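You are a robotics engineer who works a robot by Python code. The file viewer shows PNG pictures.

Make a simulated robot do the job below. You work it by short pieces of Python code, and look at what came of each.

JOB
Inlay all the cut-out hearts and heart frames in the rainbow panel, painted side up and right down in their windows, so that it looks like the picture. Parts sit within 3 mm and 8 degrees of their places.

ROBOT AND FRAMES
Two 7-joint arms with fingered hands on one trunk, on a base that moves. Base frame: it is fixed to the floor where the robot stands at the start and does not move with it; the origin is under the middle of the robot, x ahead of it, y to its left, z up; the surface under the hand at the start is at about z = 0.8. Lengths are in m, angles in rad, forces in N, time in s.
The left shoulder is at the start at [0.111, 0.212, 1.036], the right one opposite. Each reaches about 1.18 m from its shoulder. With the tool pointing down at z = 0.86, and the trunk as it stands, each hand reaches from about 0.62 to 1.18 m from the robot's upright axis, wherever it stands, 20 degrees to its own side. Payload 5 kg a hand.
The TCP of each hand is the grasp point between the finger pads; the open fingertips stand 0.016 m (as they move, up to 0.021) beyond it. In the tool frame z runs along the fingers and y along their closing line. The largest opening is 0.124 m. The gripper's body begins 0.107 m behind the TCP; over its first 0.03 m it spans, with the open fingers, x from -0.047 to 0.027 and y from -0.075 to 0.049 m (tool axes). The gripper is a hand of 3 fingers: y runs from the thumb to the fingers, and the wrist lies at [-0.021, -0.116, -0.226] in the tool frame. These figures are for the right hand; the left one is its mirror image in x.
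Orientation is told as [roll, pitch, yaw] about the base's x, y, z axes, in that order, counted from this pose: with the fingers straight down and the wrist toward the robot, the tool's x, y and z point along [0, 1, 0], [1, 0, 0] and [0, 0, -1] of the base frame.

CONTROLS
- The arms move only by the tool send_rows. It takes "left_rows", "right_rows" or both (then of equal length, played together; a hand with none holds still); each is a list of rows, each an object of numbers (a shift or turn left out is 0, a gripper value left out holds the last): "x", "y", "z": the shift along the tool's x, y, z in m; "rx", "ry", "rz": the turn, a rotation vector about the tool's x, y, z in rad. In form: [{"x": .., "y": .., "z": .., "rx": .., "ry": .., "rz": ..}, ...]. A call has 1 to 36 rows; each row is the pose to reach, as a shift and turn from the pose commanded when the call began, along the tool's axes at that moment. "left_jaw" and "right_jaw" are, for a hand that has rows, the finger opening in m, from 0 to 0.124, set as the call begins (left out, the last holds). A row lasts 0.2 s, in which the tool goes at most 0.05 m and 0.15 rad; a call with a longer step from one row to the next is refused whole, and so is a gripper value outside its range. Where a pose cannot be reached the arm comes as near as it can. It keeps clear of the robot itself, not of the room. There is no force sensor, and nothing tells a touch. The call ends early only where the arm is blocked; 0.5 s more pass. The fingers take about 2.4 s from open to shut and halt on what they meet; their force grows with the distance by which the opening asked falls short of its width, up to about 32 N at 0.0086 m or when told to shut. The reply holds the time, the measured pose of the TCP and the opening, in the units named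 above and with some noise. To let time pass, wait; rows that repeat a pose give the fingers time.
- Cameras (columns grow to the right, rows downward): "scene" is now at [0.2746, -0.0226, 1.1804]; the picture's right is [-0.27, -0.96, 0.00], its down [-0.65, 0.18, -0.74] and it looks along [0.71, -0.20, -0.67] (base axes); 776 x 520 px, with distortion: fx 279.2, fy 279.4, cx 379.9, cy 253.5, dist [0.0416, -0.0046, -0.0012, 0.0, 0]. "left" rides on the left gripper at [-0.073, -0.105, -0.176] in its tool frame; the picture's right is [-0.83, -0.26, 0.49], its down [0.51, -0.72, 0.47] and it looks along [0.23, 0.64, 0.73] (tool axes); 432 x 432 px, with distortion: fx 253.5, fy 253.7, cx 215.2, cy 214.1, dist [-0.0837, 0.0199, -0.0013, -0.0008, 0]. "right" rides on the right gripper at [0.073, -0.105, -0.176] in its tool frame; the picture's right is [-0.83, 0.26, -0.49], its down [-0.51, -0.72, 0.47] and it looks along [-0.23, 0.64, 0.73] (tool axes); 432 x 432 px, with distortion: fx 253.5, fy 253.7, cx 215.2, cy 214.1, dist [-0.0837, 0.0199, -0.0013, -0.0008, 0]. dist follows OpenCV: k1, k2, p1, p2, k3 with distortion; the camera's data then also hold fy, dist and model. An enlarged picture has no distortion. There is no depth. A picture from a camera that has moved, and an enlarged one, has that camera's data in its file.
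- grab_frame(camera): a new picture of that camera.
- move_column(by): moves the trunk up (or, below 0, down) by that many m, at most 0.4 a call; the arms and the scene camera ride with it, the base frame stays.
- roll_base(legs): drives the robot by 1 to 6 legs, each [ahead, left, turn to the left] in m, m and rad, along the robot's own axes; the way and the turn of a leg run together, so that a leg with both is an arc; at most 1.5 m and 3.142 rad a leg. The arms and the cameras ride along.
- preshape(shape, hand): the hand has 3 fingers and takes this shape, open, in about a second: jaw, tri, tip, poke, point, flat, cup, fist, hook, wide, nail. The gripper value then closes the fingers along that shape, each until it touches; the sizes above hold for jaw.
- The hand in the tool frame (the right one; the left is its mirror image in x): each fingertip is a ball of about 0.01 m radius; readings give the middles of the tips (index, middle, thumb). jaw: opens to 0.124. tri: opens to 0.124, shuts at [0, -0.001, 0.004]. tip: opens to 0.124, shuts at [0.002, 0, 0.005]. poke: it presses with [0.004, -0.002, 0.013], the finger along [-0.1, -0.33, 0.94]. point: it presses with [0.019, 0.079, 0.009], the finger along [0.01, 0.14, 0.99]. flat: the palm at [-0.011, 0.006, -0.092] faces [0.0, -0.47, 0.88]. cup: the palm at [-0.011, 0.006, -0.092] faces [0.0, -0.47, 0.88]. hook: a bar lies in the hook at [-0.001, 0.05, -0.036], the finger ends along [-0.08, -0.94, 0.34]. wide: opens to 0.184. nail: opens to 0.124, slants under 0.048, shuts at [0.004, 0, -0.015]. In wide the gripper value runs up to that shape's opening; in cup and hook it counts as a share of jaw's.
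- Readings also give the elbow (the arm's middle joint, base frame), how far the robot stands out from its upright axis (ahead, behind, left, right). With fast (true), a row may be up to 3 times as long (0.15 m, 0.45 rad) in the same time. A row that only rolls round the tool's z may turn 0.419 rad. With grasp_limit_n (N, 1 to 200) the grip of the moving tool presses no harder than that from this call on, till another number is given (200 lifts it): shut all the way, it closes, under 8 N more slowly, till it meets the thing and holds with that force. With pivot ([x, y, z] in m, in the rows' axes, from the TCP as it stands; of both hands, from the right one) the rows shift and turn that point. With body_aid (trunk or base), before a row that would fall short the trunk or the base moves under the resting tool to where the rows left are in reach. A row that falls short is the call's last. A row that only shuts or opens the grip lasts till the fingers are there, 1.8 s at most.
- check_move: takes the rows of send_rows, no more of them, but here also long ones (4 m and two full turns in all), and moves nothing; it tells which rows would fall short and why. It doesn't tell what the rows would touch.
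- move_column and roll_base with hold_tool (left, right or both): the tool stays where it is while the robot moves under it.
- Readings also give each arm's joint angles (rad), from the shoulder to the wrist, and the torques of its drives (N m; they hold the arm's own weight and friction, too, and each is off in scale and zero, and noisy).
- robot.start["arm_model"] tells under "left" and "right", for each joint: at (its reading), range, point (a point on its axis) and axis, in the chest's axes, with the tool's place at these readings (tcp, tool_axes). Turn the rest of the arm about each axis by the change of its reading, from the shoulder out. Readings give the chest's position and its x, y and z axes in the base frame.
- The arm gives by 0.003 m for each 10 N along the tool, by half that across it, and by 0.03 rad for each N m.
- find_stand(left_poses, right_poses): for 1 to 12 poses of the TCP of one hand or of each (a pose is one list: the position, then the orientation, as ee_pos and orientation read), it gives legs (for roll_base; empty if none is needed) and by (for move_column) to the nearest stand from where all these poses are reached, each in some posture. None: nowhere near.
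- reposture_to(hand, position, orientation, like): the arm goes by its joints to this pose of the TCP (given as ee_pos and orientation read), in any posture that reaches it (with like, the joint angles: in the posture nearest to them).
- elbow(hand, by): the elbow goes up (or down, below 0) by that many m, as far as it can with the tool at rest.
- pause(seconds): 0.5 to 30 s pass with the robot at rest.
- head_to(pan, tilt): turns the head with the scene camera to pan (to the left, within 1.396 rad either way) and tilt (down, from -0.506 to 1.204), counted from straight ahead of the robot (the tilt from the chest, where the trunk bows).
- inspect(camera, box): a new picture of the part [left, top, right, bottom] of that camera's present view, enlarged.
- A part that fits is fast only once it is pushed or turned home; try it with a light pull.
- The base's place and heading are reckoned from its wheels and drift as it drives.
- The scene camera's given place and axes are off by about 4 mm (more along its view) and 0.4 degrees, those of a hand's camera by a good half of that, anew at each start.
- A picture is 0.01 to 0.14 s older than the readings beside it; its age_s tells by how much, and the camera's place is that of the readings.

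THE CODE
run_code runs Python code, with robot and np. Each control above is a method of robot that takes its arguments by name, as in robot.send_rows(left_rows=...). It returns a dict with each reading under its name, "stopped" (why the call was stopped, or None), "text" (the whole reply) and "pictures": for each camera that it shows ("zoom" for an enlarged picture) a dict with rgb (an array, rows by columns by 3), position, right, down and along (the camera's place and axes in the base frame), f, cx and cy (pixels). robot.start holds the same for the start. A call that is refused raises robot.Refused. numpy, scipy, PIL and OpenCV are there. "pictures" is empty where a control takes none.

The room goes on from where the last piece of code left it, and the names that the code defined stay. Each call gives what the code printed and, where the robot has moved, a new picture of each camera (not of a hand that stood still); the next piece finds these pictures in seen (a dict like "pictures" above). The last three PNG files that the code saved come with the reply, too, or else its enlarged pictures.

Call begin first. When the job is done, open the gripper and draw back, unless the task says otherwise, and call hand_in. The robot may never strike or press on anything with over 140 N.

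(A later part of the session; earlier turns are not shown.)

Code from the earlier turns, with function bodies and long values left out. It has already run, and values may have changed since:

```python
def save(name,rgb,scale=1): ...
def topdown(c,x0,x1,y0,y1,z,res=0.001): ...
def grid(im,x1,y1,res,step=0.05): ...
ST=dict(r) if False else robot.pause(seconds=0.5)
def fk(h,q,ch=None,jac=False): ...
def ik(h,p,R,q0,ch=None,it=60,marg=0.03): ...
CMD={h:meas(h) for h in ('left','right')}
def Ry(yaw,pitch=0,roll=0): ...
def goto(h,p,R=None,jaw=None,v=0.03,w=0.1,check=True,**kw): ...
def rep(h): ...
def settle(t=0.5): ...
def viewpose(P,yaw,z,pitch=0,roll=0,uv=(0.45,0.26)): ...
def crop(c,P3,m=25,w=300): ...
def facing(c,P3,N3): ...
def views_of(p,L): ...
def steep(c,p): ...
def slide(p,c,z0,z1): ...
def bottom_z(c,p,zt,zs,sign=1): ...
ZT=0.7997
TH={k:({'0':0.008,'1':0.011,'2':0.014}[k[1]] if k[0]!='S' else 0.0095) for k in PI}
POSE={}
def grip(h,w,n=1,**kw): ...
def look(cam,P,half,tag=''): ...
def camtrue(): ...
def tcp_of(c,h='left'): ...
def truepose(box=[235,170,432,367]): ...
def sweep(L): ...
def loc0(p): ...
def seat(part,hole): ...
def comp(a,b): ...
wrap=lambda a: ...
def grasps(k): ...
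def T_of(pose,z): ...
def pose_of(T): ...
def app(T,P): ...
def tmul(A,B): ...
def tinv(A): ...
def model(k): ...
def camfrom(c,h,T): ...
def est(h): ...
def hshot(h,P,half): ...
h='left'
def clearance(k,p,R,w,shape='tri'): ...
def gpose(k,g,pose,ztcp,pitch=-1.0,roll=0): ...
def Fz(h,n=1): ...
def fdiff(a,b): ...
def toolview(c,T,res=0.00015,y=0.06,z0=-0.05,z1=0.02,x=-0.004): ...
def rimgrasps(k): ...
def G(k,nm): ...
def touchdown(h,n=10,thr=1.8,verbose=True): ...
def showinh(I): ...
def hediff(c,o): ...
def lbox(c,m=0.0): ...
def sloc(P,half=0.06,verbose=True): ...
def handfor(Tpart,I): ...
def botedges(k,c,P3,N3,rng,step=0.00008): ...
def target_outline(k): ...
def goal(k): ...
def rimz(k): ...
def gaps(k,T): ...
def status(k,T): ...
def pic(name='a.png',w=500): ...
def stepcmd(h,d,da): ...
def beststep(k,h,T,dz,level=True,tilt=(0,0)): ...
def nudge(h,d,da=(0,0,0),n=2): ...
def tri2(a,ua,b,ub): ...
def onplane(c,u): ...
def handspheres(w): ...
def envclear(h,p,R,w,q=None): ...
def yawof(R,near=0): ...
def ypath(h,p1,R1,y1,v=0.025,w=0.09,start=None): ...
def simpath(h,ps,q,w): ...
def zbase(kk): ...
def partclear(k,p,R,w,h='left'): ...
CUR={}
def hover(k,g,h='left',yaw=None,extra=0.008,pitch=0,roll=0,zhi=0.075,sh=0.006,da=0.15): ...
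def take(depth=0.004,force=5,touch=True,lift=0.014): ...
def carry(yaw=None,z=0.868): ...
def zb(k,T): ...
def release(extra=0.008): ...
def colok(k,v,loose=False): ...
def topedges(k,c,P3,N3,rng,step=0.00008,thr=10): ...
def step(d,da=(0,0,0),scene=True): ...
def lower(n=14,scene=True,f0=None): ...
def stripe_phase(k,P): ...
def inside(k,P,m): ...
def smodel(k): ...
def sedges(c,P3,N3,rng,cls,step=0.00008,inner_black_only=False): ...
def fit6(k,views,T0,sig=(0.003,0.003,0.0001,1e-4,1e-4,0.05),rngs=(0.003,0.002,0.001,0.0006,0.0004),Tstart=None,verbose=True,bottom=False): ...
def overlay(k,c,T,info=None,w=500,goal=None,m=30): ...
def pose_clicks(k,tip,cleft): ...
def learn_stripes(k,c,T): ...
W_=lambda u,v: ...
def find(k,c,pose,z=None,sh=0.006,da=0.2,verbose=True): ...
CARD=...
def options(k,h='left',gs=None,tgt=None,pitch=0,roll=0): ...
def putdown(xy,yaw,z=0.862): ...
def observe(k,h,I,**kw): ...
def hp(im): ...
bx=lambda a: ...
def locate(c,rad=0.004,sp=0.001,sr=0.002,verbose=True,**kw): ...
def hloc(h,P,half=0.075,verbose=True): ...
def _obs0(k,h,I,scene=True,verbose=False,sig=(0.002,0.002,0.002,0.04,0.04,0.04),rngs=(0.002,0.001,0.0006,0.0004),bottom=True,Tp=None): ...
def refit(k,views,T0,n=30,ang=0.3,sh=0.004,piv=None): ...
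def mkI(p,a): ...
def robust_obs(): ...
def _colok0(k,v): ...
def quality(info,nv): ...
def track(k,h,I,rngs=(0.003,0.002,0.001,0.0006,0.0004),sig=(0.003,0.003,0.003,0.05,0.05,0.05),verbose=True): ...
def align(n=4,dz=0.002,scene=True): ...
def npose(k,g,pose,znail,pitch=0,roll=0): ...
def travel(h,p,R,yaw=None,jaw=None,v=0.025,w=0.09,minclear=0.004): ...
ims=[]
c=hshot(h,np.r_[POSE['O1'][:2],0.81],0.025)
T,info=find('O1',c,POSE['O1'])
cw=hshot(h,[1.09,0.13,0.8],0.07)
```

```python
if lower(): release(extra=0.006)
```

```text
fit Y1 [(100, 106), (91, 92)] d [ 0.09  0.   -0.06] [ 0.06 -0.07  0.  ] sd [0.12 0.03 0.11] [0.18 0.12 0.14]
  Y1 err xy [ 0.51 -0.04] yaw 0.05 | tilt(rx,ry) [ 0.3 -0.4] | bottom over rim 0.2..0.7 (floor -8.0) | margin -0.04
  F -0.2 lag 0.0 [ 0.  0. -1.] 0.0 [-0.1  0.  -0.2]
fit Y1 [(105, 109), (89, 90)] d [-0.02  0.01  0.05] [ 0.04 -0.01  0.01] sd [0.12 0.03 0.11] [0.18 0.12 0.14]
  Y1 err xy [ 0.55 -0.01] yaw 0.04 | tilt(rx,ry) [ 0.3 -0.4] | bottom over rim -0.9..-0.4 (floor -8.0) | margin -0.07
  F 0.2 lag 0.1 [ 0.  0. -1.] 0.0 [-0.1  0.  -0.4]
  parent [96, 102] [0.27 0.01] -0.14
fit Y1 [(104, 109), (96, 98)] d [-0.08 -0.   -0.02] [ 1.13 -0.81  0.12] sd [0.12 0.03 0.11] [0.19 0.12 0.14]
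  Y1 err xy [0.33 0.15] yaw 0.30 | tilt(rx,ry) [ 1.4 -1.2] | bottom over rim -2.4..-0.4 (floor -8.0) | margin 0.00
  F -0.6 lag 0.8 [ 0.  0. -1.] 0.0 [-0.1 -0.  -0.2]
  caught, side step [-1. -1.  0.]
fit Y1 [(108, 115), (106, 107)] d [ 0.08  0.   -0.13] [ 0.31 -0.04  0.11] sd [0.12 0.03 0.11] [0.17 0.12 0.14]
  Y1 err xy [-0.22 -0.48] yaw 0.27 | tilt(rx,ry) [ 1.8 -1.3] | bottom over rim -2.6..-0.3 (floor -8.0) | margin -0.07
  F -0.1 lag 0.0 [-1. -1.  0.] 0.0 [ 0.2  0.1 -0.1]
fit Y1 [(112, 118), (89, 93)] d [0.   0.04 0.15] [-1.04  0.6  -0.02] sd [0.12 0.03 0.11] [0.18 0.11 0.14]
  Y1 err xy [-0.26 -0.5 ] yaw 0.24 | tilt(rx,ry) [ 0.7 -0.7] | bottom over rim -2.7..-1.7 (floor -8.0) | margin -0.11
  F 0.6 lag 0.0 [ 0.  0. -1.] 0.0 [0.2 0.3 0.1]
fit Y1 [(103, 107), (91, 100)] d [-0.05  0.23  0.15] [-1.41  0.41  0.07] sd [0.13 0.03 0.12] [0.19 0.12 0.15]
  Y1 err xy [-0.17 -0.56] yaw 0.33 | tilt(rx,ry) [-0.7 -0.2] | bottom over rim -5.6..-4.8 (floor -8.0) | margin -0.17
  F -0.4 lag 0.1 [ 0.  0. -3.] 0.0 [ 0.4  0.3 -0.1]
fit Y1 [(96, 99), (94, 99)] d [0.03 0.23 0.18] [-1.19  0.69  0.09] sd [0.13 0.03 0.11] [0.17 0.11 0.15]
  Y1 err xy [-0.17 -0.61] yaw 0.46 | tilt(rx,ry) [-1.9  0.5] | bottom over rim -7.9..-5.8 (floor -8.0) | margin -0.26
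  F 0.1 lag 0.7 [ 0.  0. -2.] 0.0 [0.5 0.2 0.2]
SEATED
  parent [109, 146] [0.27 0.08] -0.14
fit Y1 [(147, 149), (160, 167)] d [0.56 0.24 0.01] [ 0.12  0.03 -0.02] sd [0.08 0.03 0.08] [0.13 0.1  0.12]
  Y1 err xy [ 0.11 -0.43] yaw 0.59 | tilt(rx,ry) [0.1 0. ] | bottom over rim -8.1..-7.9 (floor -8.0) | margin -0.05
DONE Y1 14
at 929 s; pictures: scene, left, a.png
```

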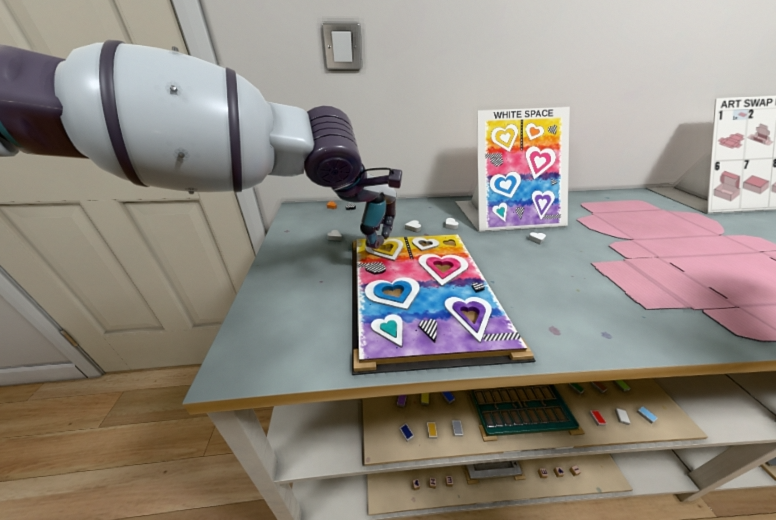

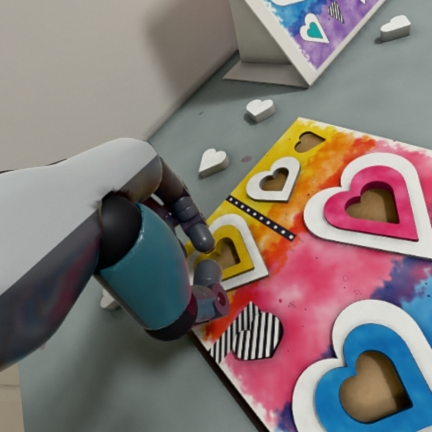

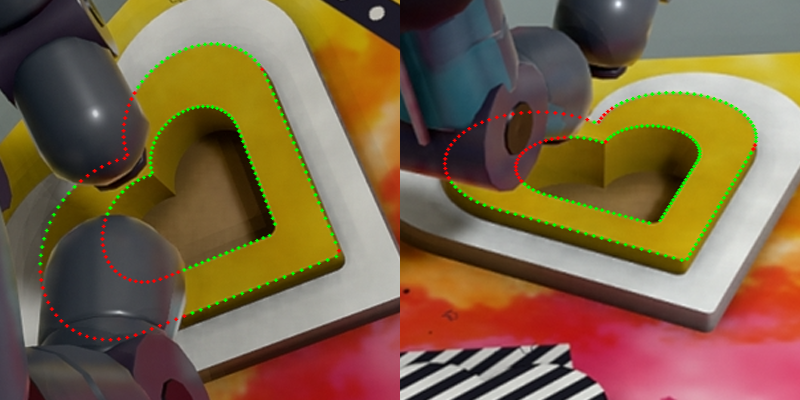

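```python
def envclear(h,p,R,w,q=None):
    S=handspheres(w); 
    if h=='right': S=S*[-1,1,1,1]
    C=p+S[:,:3]@R.T; r=S[:,3]
    if q is not None:
        _,_,_,P=fk(h,q,jac=True); t=np.linspace(0.15,1,6)[:,None]; C=np.r_[C,P[5]+(P[3]-P[5])*t]; r=np.r_[r,[0.075]*6]
    dw=(1.140-0.07*C[:,1]-C[:,0]-r).min(); dc=((C@CARD[:,:3].T+CARD[:,3]).max(1)-r).min()
    return dw,dc
goto(h,np.r_[CMD[h][0][:2],0.885],v=0.012)
p,R=viewpose(np.array([1.06,0.10,0.81]),30,0.89,uv=(0.35,0.0)); travel(h,p,R,30); settle(); rep(h)
c=hshot(h,np.r_[POSE['S1'][:2],0.809],0.025); T,info=find('S1',c,POSE['S1']); learn_stripes('S1',c,T); T,info=fit6('S1',[c],T,rngs=(0.0005,0.0004)); POSE['S1']=pose_of(T)
save('a.png',overlay('S1',c,T,info[0],w=400))
for kk,nm in (('O1','Lfing'),('S1','Rfing')):
    for dy in (0,-5):
        for roll in (-10,-15,-20,-25):
            g=G(kk,nm); g['dyaw']=dy; w=g['w']+0.006; p,R=npose(kk,g,POSE[kk],ZT+TH[kk]-0.004,0,roll)
            q,ok=ik(h,p,R,ST['left_joint angles'],it=200); print(kk,round(yawof(R)),roll,ok,q.round(2),np.round(envclear(h,p,R,w,q),3),min(partclear(kk,p,R,w)))
```

```text
left p [0.9705 0.1517 0.8897] rpy [-0.1  0.1 29.7] err mm [-0.3 -0.5 -0.3] deg [-0.11  0.07 -0.32] w 0.0081 q [2.66, 0.469, -2.03, 1.374, 1.328, -1.269, 1.466] chest [0.0994, -0.0007, 1.0341]
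stripes 42.12 [ 5.411 -0.589] 0.481 rms 0.018
fit S1 [(38, 42), (49, 50), (85, 85)] d [-0.02 -0.01  0.01] [-0.    0.   -0.01] sd [0.08 0.04 0.1 ] [0.01 0.01 0.27]
O1 78 -10 True [ 2.4   0.08 -2.05  0.64  1.37 -1.48  1.99] [0.01  0.231] (6.5, 'S1')
O1 78 -15 True [ 2.42  0.15 -2.05  0.78  1.32 -1.43  2.12] [0.025 0.236] (6.0, 'S1')
O1 78 -20 True [ 2.44  0.2  -2.05  0.9   1.26 -1.38  2.24] [0.026 0.241] (5.4, 'S1')
O1 78 -25 True [ 2.44  0.24 -2.05  0.99  1.19 -1.35  2.36] [0.027 0.246] (4.8, 'S1')
O1 73 -10 True [ 2.42  0.13 -2.05  0.72  1.35 -1.43  1.96] [0.017 0.231] (7.0, 'S1')
O1 73 -15 True [ 2.43  0.18 -2.05  0.85  1.3  -1.38  2.08] [0.02  0.237] (6.8, 'S1')
O1 73 -20 True [ 2.45  0.23 -2.05  0.95  1.24 -1.33  2.2 ] [0.022 0.243] (6.6, 'S1')
O1 73 -25 True [ 2.45  0.27 -2.05  1.04  1.17 -1.29  2.31] [0.023 0.25 ] (6.4, 'S1')
S1 75 -10 True [ 2.4   0.02 -2.05  0.63  1.37 -1.48  1.99] [0.027 0.172] (0.1, 'O1')
S1 75 -15 True [ 2.42  0.08 -2.04  0.78  1.32 -1.43  2.12] [0.031 0.178] (-0.1, 'O1')
S1 75 -20 True [ 2.43  0.13 -2.04  0.89  1.26 -1.38  2.24] [0.033 0.184] (-0.5, 'O1')
S1 75 -25 True [ 2.44  0.18 -2.04  0.99  1.19 -1.35  2.36] [0.034 0.191] (-1.0, 'O1')
S1 70 -10 True [ 2.41  0.06 -2.04  0.71  1.35 -1.43  1.96] [0.023 0.173] (0.8, 'O1')
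S1 70 -15 True [ 2.43  0.12 -2.04  0.84  1.3  -1.38  2.08] [0.027 0.18 ] (0.2, 'O1')
S1 70 -20 True [ 2.44  0.17 -2.04  0.95  1.24 -1.33  2.2 ] [0.028 0.188] (-0.4, 'O1')
S1 70 -25 True [ 2.45  0.21 -2.04  1.04  1.17 -1.29  2.31] [0.03  0.196] (-1.0, 'O1')
at 934 s; pictures: scene, left, a.png
```

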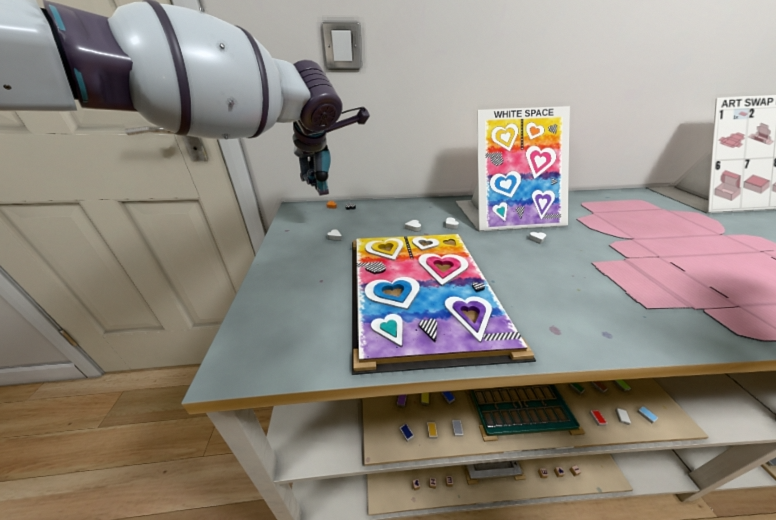

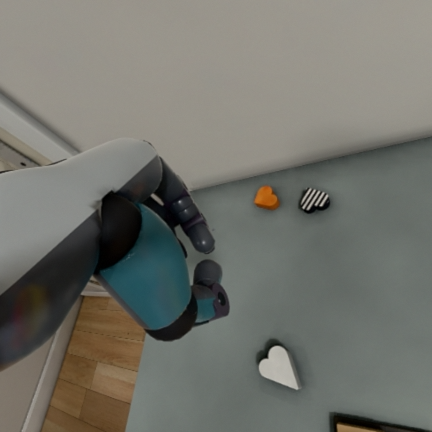

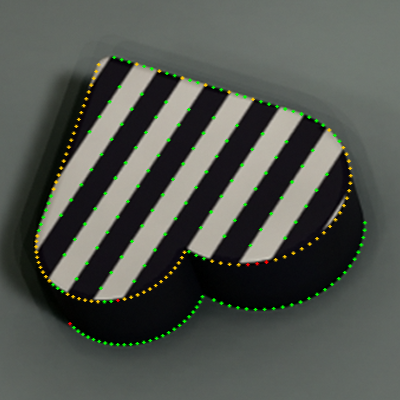

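```python
g=G('O1','Lfing'); g['dyaw']=-2
p,R=npose('O1',g,POSE['O1'],0.865,0,-16); travel(h,p-[0.07,0,0],R,76,jaw=g['w']+0.006)
hover('O1',g,yaw=76,extra=0.006,roll=-16,zhi=0.05); rep(h)
```

```text
clear [(8.2, 'S1'), (6.1, 'S1'), (62.7, 'S1'), (85.4, 'S1')] [0.023 0.237]
fit O1 [(82, 86)] d [-0.01  0.14 -0.  ] [ 0.   0.  -0.4] sd [0.05 0.08 0.1 ] [0.01 0.01 0.37]
moved [-0.4 -0.7] -0.1 dz -0.0 inl 82
left p [1.0779 0.1453 0.824 ] rpy [-16.2  -0.1  76. ] err mm [-1.2  0.6  1. ] deg [ 0.02 -0.17  0.13] w 0.0353 q [2.449, 0.169, -2.047, 0.827, 1.311, -1.414, 2.117] chest [0.0976, 0.0003, 1.0363]
at 941 s; pictures: scene, left, a.png
```

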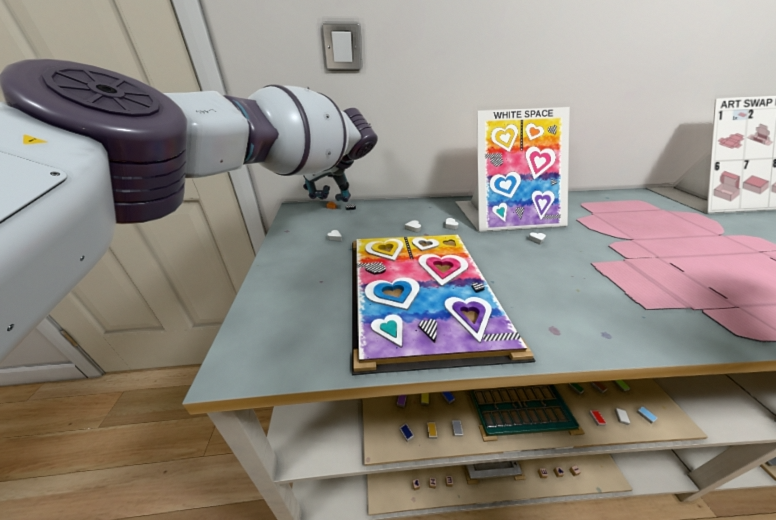

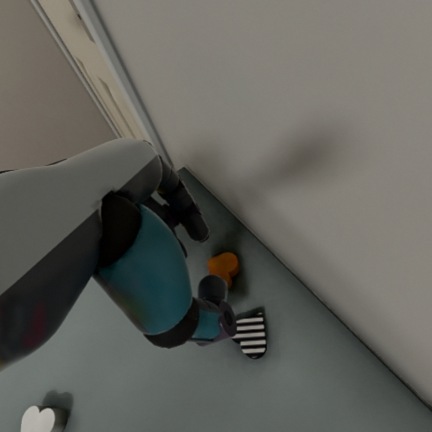

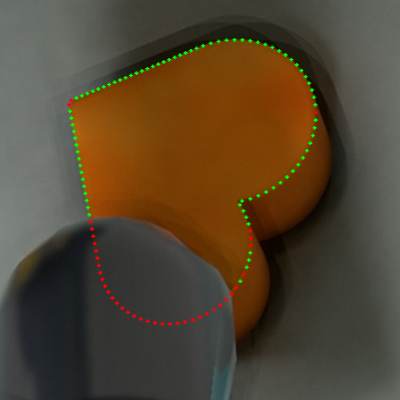

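```python
take(force=5,depth=0.0045,touch=False)
goto(h,CMD[h][0]+[-0.05,0.02,0.015],v=0.008)
putdown([0.80,0.19],76,z=0.845)
```

```text
width 0.0219 [[-0.0055, 0.0204, -0.0156], [0.0121, -0.0032, -0.0692], [-0.0033, -0.0234, -0.0164]] F 1.6
fit O1 [(84, 90)] d [ 0.64 -1.49 -0.35] [0.18 0.12 0.98] sd [0.07 0.34 0.54] [0.6  0.83 0.38]
  inhand [-7.62 -0.3   3.34] [ -10.05   12.72 -129.36]
fit O1 [(77, 88)] d [ 0.03  0.25 -0.22] [-0.67 -0.01 -0.38] sd [0.08 0.35 0.56] [0.7  0.98 0.44]
  inhand [-7.35 -0.09  3.78] [ -10.47   12.97 -130.06]
width 0.0217 part bottom z 13.1
fit O1 [(71, 87)] d [ 0.09  0.39 -0.73] [0.   0.12 0.24] sd [0.08 0.4  0.67] [0.65 1.   0.42]
  retrack 71 -> 71
  inhand [-7.11  0.3   4.47] [ -10.52   13.09 -129.84]
touch [(0.805, -0.1), (0.804, 0.0), (0.803, 0.1), (0.802, -0.2), (0.801, 2.1)]
fit O1 [(70, 84)] d [0.07 0.05 0.01] [ 0.    0.   -0.19] sd [0.06 0.07 0.1 ] [0.01 0.01 0.39]
[ 0.79963197  0.18980341 -0.93104426] 70
at 968 s; pictures: scene, left, a.png
```

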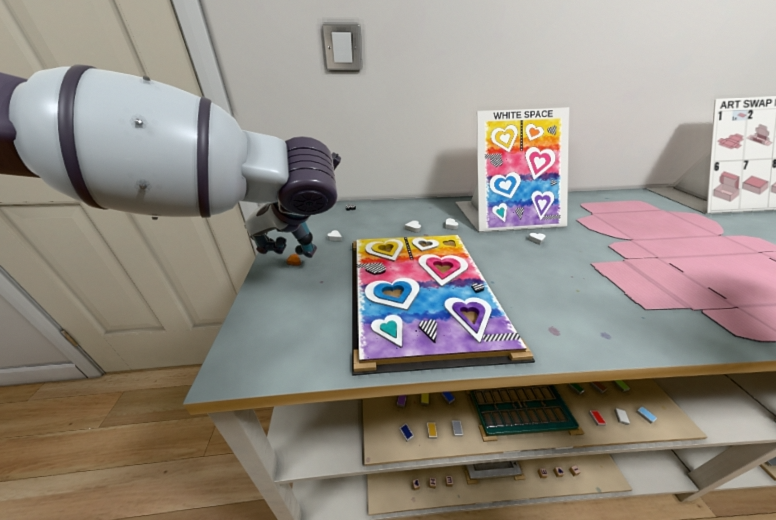

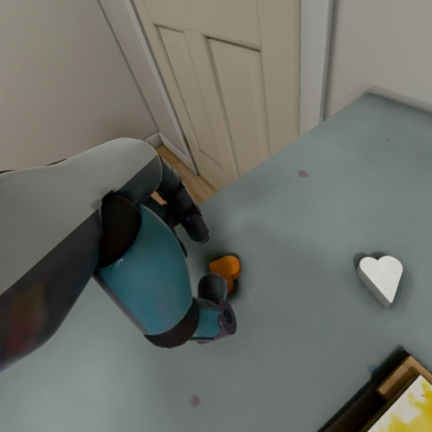

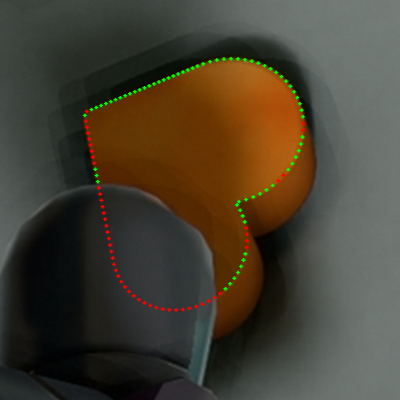

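```python
g=G('S1','Rfing'); g['dyaw']=-2
goto(h,np.r_[CMD[h][0][:2],0.87],v=0.012)
p,R=npose('S1',g,POSE['S1'],0.868,0,-14); travel(h,p-[0.07,0,0],R,73,jaw=g['w']+0.006)
hover('S1',g,yaw=73,extra=0.006,roll=-14,zhi=0.05); take(force=5,depth=0.0042,touch=False)
goto(h,CMD[h][0]+[-0.05,0.0,0.025],v=0.008)
putdown([0.68,0.16],-20,z=0.85)
```

```text
clear [(142.9, 'V2'), (135.2, 'P2'), (154.0, 'V2'), (160.5, 'V2')] [0.029 0.178]
moved [-1.5 -1.6] -0.5 dz -0.1 inl 100
width 0.0204 [[-0.0047, 0.0194, -0.0143], [0.0121, -0.0044, -0.0693], [-0.0029, -0.0224, -0.0163]] F 2.2
fit S1 [(26, 26), (9, 13), (71, 71)] d [ 0.42 -1.61 -0.35] [-0.47 -0.3  -0.33] sd [0.07 0.44 0.72] [0.71 0.68 0.46]
  inhand [-3.43 -0.37  0.99] [ -7.76 -11.17 126.63]
  retrack 86 -> 101
  retrack 84 -> 104
fit S1 [(2, 7), (9, 17), (70, 70)] d [ 1.   -0.61  0.06] [-3.79 -6.63 -4.37] sd [0.16 0.56 0.96] [0.8  1.2  0.57]
  inhand [-5.74 -0.34  2.43] [ -3.47  -5.34 123.96]
width 0.0202 part bottom z 12.7
fit S1 [(26, 28), (38, 39), (74, 74)] d [ 1.32  1.05 -0.12] [ 7.71 -2.95  3.87] sd [0.42 0.06 0.65] [0.54 0.56 0.33]
  inhand [-2.97  0.51  2.14] [ -8.87 -11.68 128.59]
touch [(0.8041, 0.4), (0.8031, 0.4), (0.8021, -0.2), (0.8011, 0.8), (0.8001, 3.6)]
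[0.67979192 0.15921533 1.85673148] 111
at 1007 s; pictures: scene, left, a.png
```

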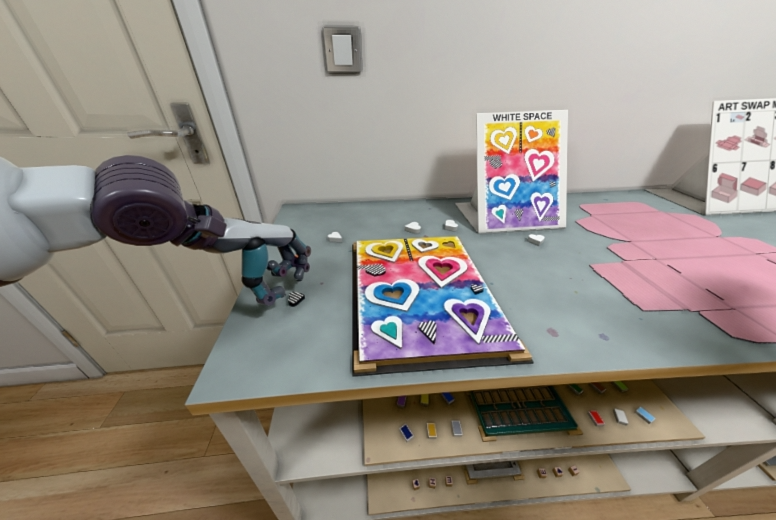

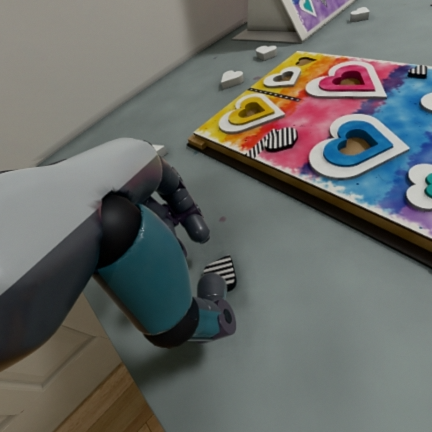

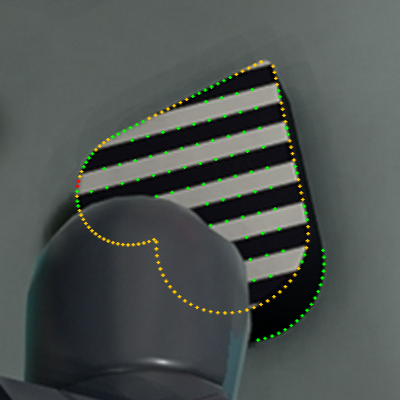

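```python
g=G('S1','Rfing'); g['dyaw']=-2
hover('S1',g,yaw=-20,extra=0.006); take(force=5,depth=0.004,touch=False)
carry(yaw=-98); align()
```

```text
clear [(113.0, 'panel'), (125.0, 'panel'), (76.8, 'O1'), (62.0, 'O1')] [0.371 0.401]
moved [-0.4  0. ] -0.1 dz 0.5 inl 151
width 0.0211 [[-0.0051, 0.019, -0.0141], [0.0123, -0.0033, -0.0691], [-0.0029, -0.0227, -0.0171]] F 2.3
fit S1 [(28, 28), (34, 34), (70, 70)] d [-1.31 -0.27  0.07] [-0.59  0.3   0.78] sd [0.39 0.09 0.53] [0.6  0.57 0.38]
  inhand [-4.68 -0.07  0.26] [  0.45   0.48 126.94]
fit S1 [(31, 31), (33, 34), (69, 69)] d [ 0.43  0.02 -0.05] [ 1.39  0.99 -0.6 ] sd [0.39 0.09 0.54] [0.62 0.6  0.4 ]
  inhand [-4.26 -0.17  0.68] [ -0.86  -3.23 127.46]
width 0.0204 part bottom z 14.1
put at [ 0.85  -0.17   0.834] [  -3.1   -1.3 -100.2]
fit S1 [(24, 25), (32, 32), (68, 68)] d [ 0.29 -0.62 -1.08] [ 0.03 -4.1   0.27] sd [0.14 0.48 0.68] [0.62 0.55 0.37]
  inhand [-3.15  0.23  1.68] [ -2.74  -6.88 127.85]
fit S1 [(29, 32), (26, 32), (31, 31), (8, 15), (68, 69), (83, 83)] d [-0.03 -0.01 -0.02] [ 0.05 -0.39  0.26] sd [0.06 0.04 0.07] [0.41 0.36 0.24]
  S1 err xy [0.35 1.2 ] yaw 0.32 | tilt(rx,ry) [-0.1 -0.5] | bottom over rim 13.7..13.9 (floor -3.8) | margin -0.82
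  step [  0.  -1. -12.] [ 0.   0.  -0.5] -> margin 0.02
fit S1 [(32, 33), (18, 34), (20, 23), (6, 10), (67, 68), (84, 84)] d [-0.01 -0.03 -0.02] [ 0.42 -0.23 -0.05] sd [0.06 0.04 0.07] [0.42 0.4  0.26]
  S1 err xy [ 0.23 -0.08] yaw -0.22 | tilt(rx,ry) [ 0.3 -0.7] | bottom over rim 0.8..1.2 (floor -3.8) | margin 0.20
  step [0. 0. 1.] [0. 0. 0.] -> margin 0.20
at 1034 s; pictures: scene, left, a.png
```

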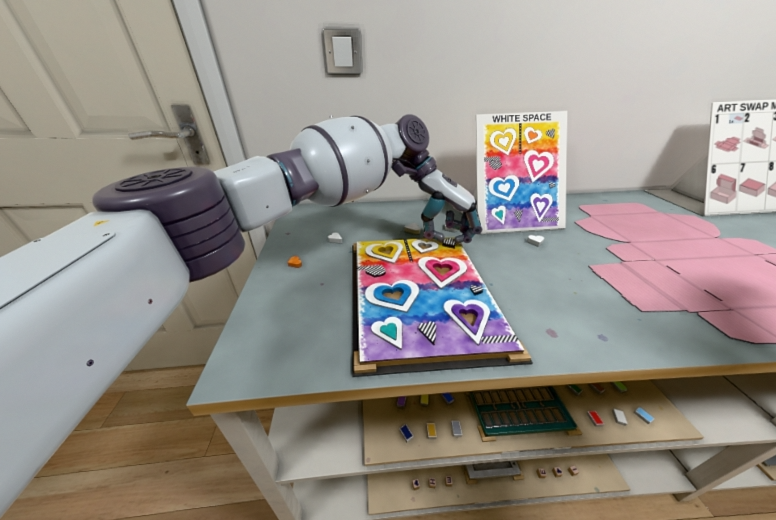

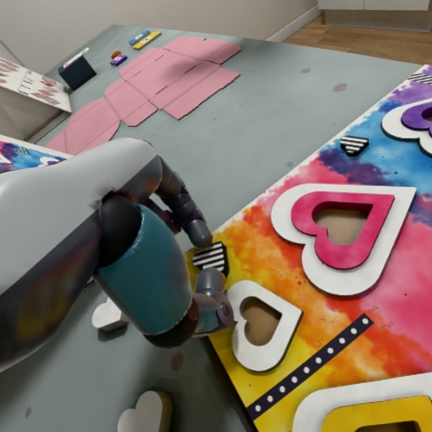

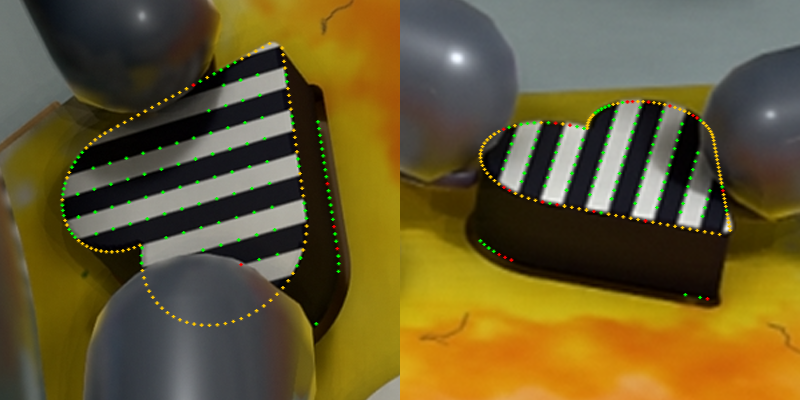

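```python
if lower(): release()
```

```text
fit S1 [(32, 33), (16, 27), (1, 11), (0, 1), (68, 69), (84, 84)] d [ 0.03 -0.   -0.08] [-0.45 -0.33  0.13] sd [0.07 0.04 0.08] [0.46 0.42 0.26]
  S1 err xy [ 0.29 -0.16] yaw -0.08 | tilt(rx,ry) [-0.1 -1.1] | bottom over rim -0.3..0.3 (floor -3.8) | margin 0.12
  F 0.9 lag 0.0 [ 0.  0. -1.] 0.0 [ 0.3  0.5 -0.9]
fit S1 [(31, 35), (25, 34), (0, 0), (0, 0), (72, 72), (84, 84)] d [-0.41  0.14 -0.43] [1.28 1.16 2.68] sd [0.08 0.05 0.08] [0.39 0.39 0.26]
  S1 err xy [-0.16  0.27] yaw 2.60 | tilt(rx,ry) [1.1 0.1] | bottom over rim -1.7..-1.1 (floor -3.8) | margin -0.09
  F 0.6 lag 0.0 [ 0.  0. -1.] 0.0 [ 0.4  0.5 -0.9]
fit S1 [(31, 34), (36, 42), (0, 0), (0, 0), (72, 72), (84, 84)] d [-0.04  0.3  -0.08] [-0.69  0.46 -0.2 ] sd [0.07 0.05 0.07] [0.38 0.34 0.26]
  S1 err xy [-0.24  0.31] yaw 2.39 | tilt(rx,ry) [0.5 0.6] | bottom over rim -1.6..-1.2 (floor -3.8) | margin -0.17
  F 0.4 lag 0.0 [ 0.  0. -1.] 0.0 [0.4 0.4 0.2]
fit S1 [(31, 34), (25, 38), (0, 0), (0, 0), (70, 70), (84, 84)] d [-0.03  0.04 -0.01] [0.03 0.15 0.02] sd [0.07 0.05 0.08] [0.4  0.39 0.26]
  S1 err xy [-0.24  0.32] yaw 2.40 | tilt(rx,ry) [0.5 0.7] | bottom over rim -2.9..-2.5 (floor -3.8) | margin -0.17
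  F 0.6 lag 0.0 [ 0.  0. -1.] 0.0 [ 0.5  0.4 -0.1]
fit S1 [(32, 35), (33, 41), (0, 0), (0, 0), (72, 72), (84, 84)] d [-0.    0.03 -0.  ] [-0.29 -0.5   0.03] sd [0.07 0.05 0.08] [0.39 0.37 0.26]
  S1 err xy [-0.2   0.28] yaw 2.44 | tilt(rx,ry) [0.2 0.2] | bottom over rim -3.7..-3.6 (floor -3.8) | margin -0.12
  F 1.1 lag 0.0 [ 0. -0. -1.] 0.0 [ 0.5  0.3 -0. ]
SEATED
fit S1 [(29, 29), (52, 54), (0, 0), (0, 0), (63, 63), (85, 85)] d [ 0.13 -0.1   0.18] [-0.04 -0.05  0.13] sd [0.1  0.05 0.08] [0.34 0.35 0.27]
  S1 err xy [-0.06  0.18] yaw 2.57 | tilt(rx,ry) [-0. -0.] | bottom over rim -3.6..-3.6 (floor -3.8) | margin -0.02
DONE S1 15
at 1042 s; pictures: scene, left, a.png
```

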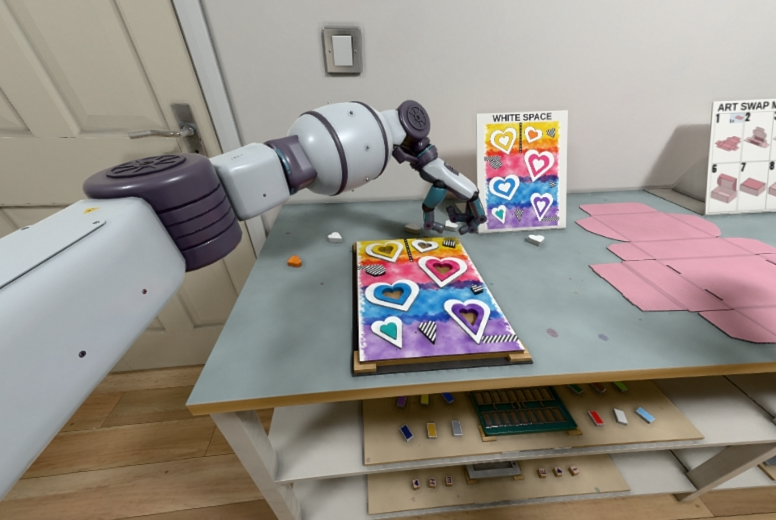

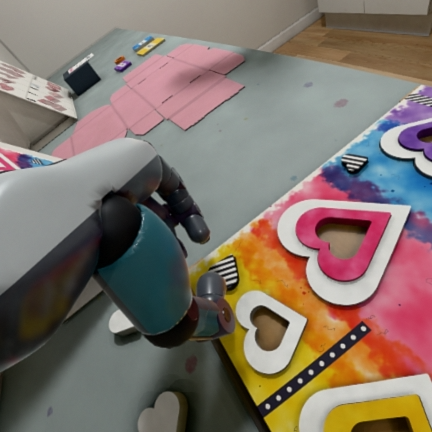

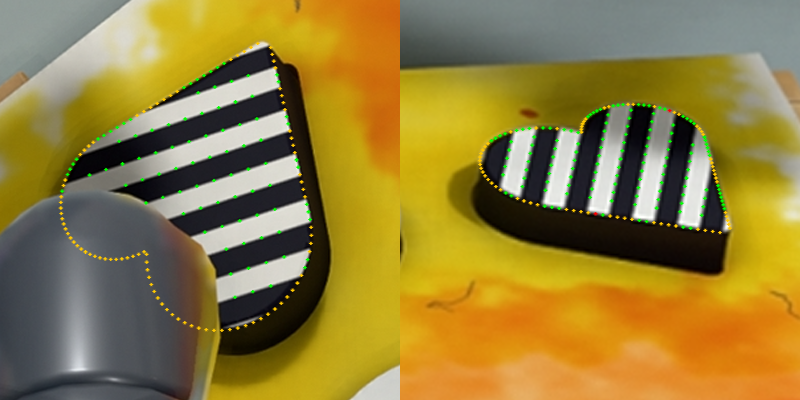

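```python
hover('O1','Lthumb',yaw=-100,extra=0.006); take(force=5,depth=0.004,touch=False)
carry(yaw=-55); align()
```

```text
clear [(116.3, 'V2'), (134.4, 'V2'), (96.5, 'panel'), (75.1, 'panel')] [0.219 0.382]
fit O1 [(73, 77)] d [ 0.03 -0.04  0.01] [-0.   -0.    0.06] sd [0.06 0.09 0.1 ] [0.01 0.01 0.37]
moved [1.4 0.2] 0.7 dz 0.1 inl 73
width 0.0215 [[-0.0053, 0.0185, -0.0146], [0.012, -0.0038, -0.0668], [-0.0031, -0.0235, -0.0157]] F 3.0
fit O1 [(79, 81)] d [-1.15  0.9  -0.81] [-0.22 -0.59 -3.19] sd [0.21 0.46 0.61] [1.29 0.66 0.91]
  inhand [-1.24 -3.27  2.98] [ 0.36 -0.53 42.61]
fit O1 [(68, 82)] d [ 0.1  -0.48 -0.4 ] [ 1.24 -0.5   0.93] sd [0.21 0.49 0.6 ] [1.9 0.9 1.3]
  retrack 68 -> 72
  inhand [-0.99 -2.72  4.19] [-1.500e-01  2.000e-02  4.179e+01]
width 0.0211 part bottom z 12.1
put at [ 0.84  -0.111  0.842] [  0.1   0.1 -52.1]
fit O1 [(71, 73)] d [ 0.31 -0.03 -0.3 ] [-0.36  2.33 -0.08] sd [0.59 0.31 0.77] [1.67 0.73 1.14]
  inhand [-1.15 -2.72  4.48] [-0.92  2.25 41.69]
  parent [103, 151] [-0.45  0.7 ] 0.18
fit O1 [(65, 71), (57, 58), (32, 33), (27, 38)] d [-0.63  0.21  0.85] [-0.11  0.83 -0.03] sd [0.12 0.07 0.12] [0.48 0.25 0.47]
  O1 err xy [-0.74 -0.94] yaw 0.04 | tilt(rx,ry) [-0.2  0.9] | bottom over rim 14.9..15.3 (floor -8.0) | margin -0.79
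  step [  1.   1. -13.] [ 1.  -0.5  0. ] -> margin 0.11
fit O1 [(63, 71), (51, 55), (29, 30), (30, 30)] d [-0.13  0.1   0.2 ] [-0.02 -0.09  0.03] sd [0.13 0.11 0.13] [0.68 0.33 0.68]
  O1 err xy [-0.13 -0.  ] yaw 0.05 | tilt(rx,ry) [-0.2 -0.2] | bottom over rim 1.6..1.8 (floor -8.0) | margin 0.32
  step [0. 0. 0.] [0. 0. 0.] -> margin 0.32
at 1070 s; pictures: scene, left, a.png
```

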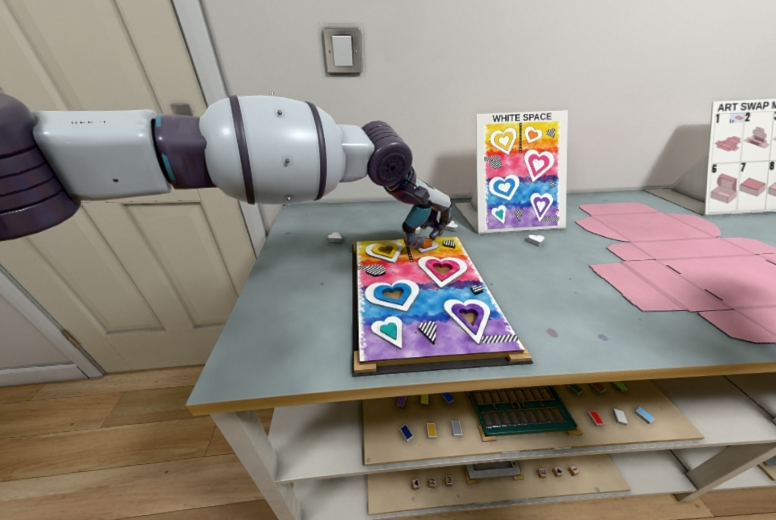

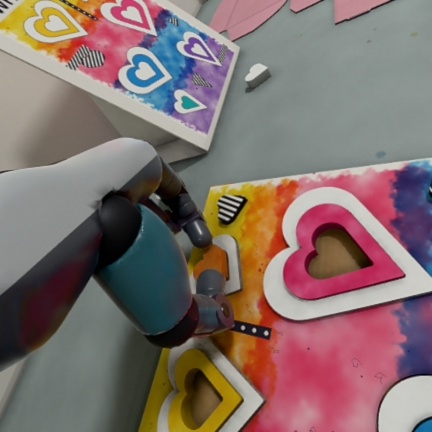

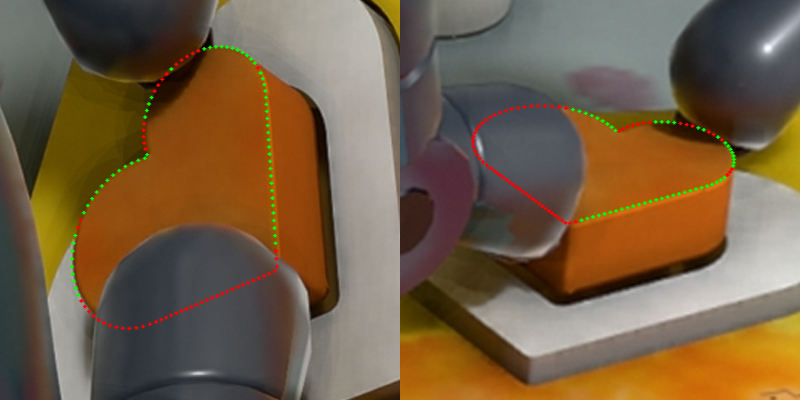

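```python
if lower(): release()
```

```text
fit O1 [(69, 74), (51, 57)] d [ 0.04 -0.08 -0.12] [-0.27  0.4  -0.29] sd [0.15 0.12 0.16] [0.79 0.35 0.82]
  O1 err xy [-0.13 -0.09] yaw -0.24 | tilt(rx,ry) [-0.4  0.2] | bottom over rim 0.4..0.7 (floor -8.0) | margin 0.23
  F -0.5 lag 0.0 [ 0.  0. -1.] 0.0 [ 0.1  0.1 -0.7]
fit O1 [(70, 74), (53, 58)] d [ 0.04  0.02 -0.05] [-0.09 -0.13 -0.15] sd [0.15 0.11 0.16] [0.79 0.33 0.81]
  O1 err xy [-0.07 -0.09] yaw -0.39 | tilt(rx,ry) [-0.5  0. ] | bottom over rim -0.6..-0.4 (floor -8.0) | margin 0.24
  F -0.3 lag 0.0 [ 0.  0. -1.] 0.0 [ 0.1  0.  -0.8]
fit O1 [(69, 71), (52, 57)] d [-0.07  0.03  0.1 ] [-0.1  -0.11  0.02] sd [0.15 0.12 0.16] [0.82 0.35 0.84]
  O1 err xy [-0.22 -0.08] yaw -0.37 | tilt(rx,ry) [-0.6 -0.1] | bottom over rim -1.4..-1.1 (floor -8.0) | margin 0.16
  F -0.6 lag 0.1 [ 0.  0. -1.] 0.0 [-0.   0.  -0.6]
fit O1 [(65, 68), (55, 58)] d [-0.05  0.02  0.02] [-0.12  0.04 -0.46] sd [0.16 0.12 0.16] [0.83 0.36 0.88]
  O1 err xy [-0.18 -0.08] yaw -0.87 | tilt(rx,ry) [-0.8 -0. ] | bottom over rim -2.7..-2.3 (floor -8.0) | margin 0.13
  F -0.2 lag 0.2 [ 0.  0. -1.] 0.0 [ 0.   0.  -0.9]
fit O1 [(62, 67), (40, 44)] d [ 0.07 -0.   -0.05] [-0.22  0.07 -0.26] sd [0.19 0.13 0.22] [0.98 0.47 0.96]
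  O1 err xy [-0.14 -0.18] yaw -1.16 | tilt(rx,ry) [-1.   0.1] | bottom over rim -5.2..-4.6 (floor -8.0) | margin 0.05
  F -0.5 lag 0.2 [ 0.  0. -3.] 0.0 [ 0.  -0.  -0.2]
fit O1 [(70, 72), (59, 61)] d [-0.25 -0.08 -0.13] [ 0.78 -2.11  0.83] sd [0.15 0.09 0.14] [0.56 0.29 0.54]
  O1 err xy [ 0.03 -0.16] yaw -0.32 | tilt(rx,ry) [-0.2 -2. ] | bottom over rim -8.1..-7.1 (floor -8.0) | margin 0.19
  F -0.4 lag 0.3 [ 0.  0. -2.] 0.0 [ 0.  -0.1 -0.8]
SEATED
fit O1 [(83, 85), (104, 108)] d [-0.31 -0.44 -0.04] [ 1.15 -0.64  1.1 ] sd [0.11 0.04 0.1 ] [0.25 0.21 0.31]
  O1 err xy [-0.16 -0.21] yaw 0.81 | tilt(rx,ry) [ 1.2 -0.6] | bottom over rim -8.4..-7.7 (floor -8.0) | margin 0.10
DONE O1 16
at 1079 s; pictures: scene, left, a.png
```

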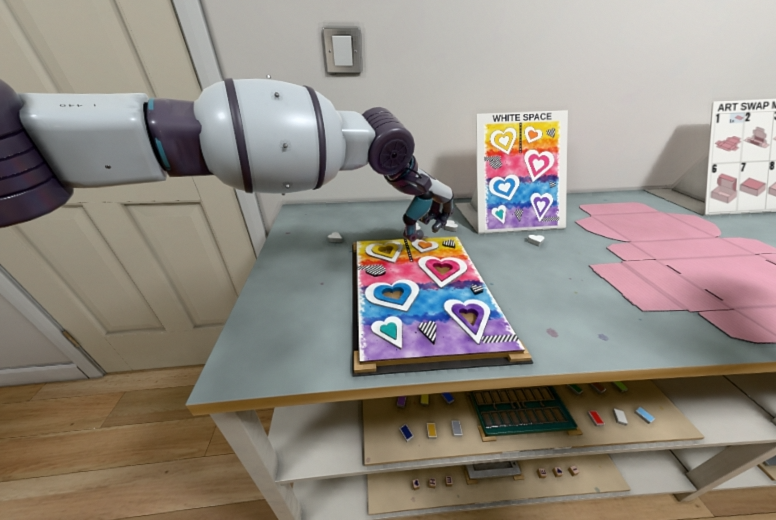

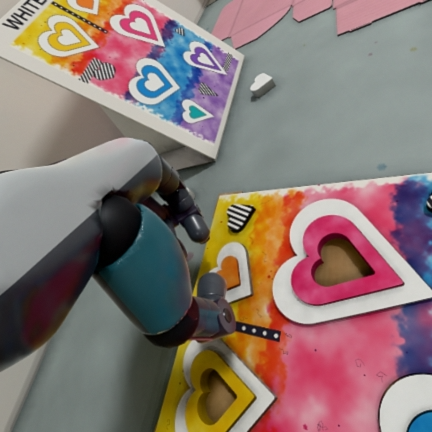

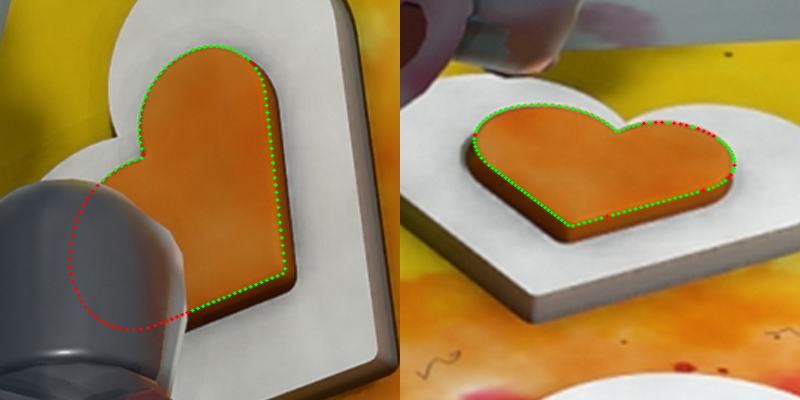

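```python
hover('V2','Lthumb',yaw=-5,extra=0.006); take(force=5,depth=0.0042,touch=False)
carry(yaw=-58); align()
```

```text
clear [(48.1, 'panel'), (51.3, 'panel'), (74.1, 'panel'), (91.7, 'panel')] [0.149 0.293]
fit V2 [(83, 84)] d [0.1  0.07 0.  ] [ 0.   -0.    0.12] sd [0.08 0.06 0.1 ] [0.01 0.01 0.2 ]
moved [0.2 0.6] -0.1 dz 0.1 inl 83
width 0.02 [[-0.0048, 0.019, -0.0149], [0.0122, -0.0024, -0.0683], [-0.0028, -0.0228, -0.0163]] F 2.8
fit V2 [(84, 86)] d [-1.51 -2.18 -0.73] [ 0.17  0.36 -3.37] sd [0.46 0.21 0.71] [0.61 0.53 0.23]
  inhand [-8.46 -5.34  5.77] [ 0.38  0.11 51.04]
fit V2 [(83, 86)] d [ 0.11  0.03 -0.24] [ 0.4  -0.15  0.09] sd [0.48 0.22 0.74] [0.66 0.56 0.23]
  inhand [-8.28 -4.96  6.61] [ 1.37  0.6  51.17]
width 0.0205 part bottom z 12.5
put at [ 0.625 -0.154  0.847] [ -0.4  -1.4 -57.4]
fit V2 [(63, 69)] d [ 0.44 -0.14 -0.86] [ 1.06  0.69 -1.2 ] sd [0.88 0.49 1.36] [0.8  1.   0.31]
  inhand [-7.98 -4.93  7.46] [ 2.33  1.43 50.  ]
fit V2 [(60, 63), (57, 58), (14, 17), (9, 19)] d [-0.53 -0.03  0.77] [-1.54  1.3   0.94] sd [0.21 0.12 0.26] [0.43 0.27 0.21]
  V2 err xy [-0.58 -0.36] yaw 0.72 | tilt(rx,ry) [-1.6  1.3] | bottom over rim 14.0..15.1 (floor -11.0) | margin -0.34
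  step [  0.   0. -10.] [ 2.   0.5 -1. ] -> margin 0.26
fit V2 [(71, 73), (54, 60), (15, 15), (7, 14)] d [-0.17  0.13  0.29] [-0.02  0.21  0.11] sd [0.25 0.12 0.31] [0.45 0.3  0.2 ]
  V2 err xy [-1.03  0.19] yaw 0.29 | tilt(rx,ry) [-0.1 -0. ] | bottom over rim 4.7..4.7 (floor -11.0) | margin -0.15
  step [ 1.  0. -3.] [0.  0.  0.5] -> margin 0.29
fit V2 [(70, 74), (60, 66), (12, 13), (0, 11)] d [ 0.04 -0.03 -0.06] [ 0.09 -0.05  0.08] sd [0.25 0.13 0.31] [0.44 0.3  0.19]
  V2 err xy [0.59 0.12] yaw 0.87 | tilt(rx,ry) [ 0.  -0.1] | bottom over rim 1.8..1.8 (floor -11.0) | margin -0.20
  step [-1.  0.  0.] [0. 0. 0.] -> margin 0.10
fit V2 [(72, 73), (62, 66), (12, 13), (2, 13)] d [ 0.12 -0.04 -0.15] [-0.09 -0.06  0.01] sd [0.25 0.13 0.31] [0.41 0.3  0.19]
  V2 err xy [-0.29  0.04] yaw 0.87 | tilt(rx,ry) [-0.1 -0.2] | bottom over rim 1.6..1.7 (floor -11.0) | margin 0.09
  step [0. 0. 0.] [ 0.   0.  -0.5] -> margin 0.21
fit V2 [(72, 73), (60, 66), (13, 13), (0, 12)] d [-0.06  0.03  0.08] [-0.08 -0.01  0.  ] sd [0.24 0.13 0.31] [0.41 0.29 0.19]
  V2 err xy [-0.37  0.1 ] yaw 0.38 | tilt(rx,ry) [-0.2 -0.2] | bottom over rim 1.6..1.8 (floor -11.0) | margin 0.20
at 1109 s; pictures: scene, left, a.png
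```

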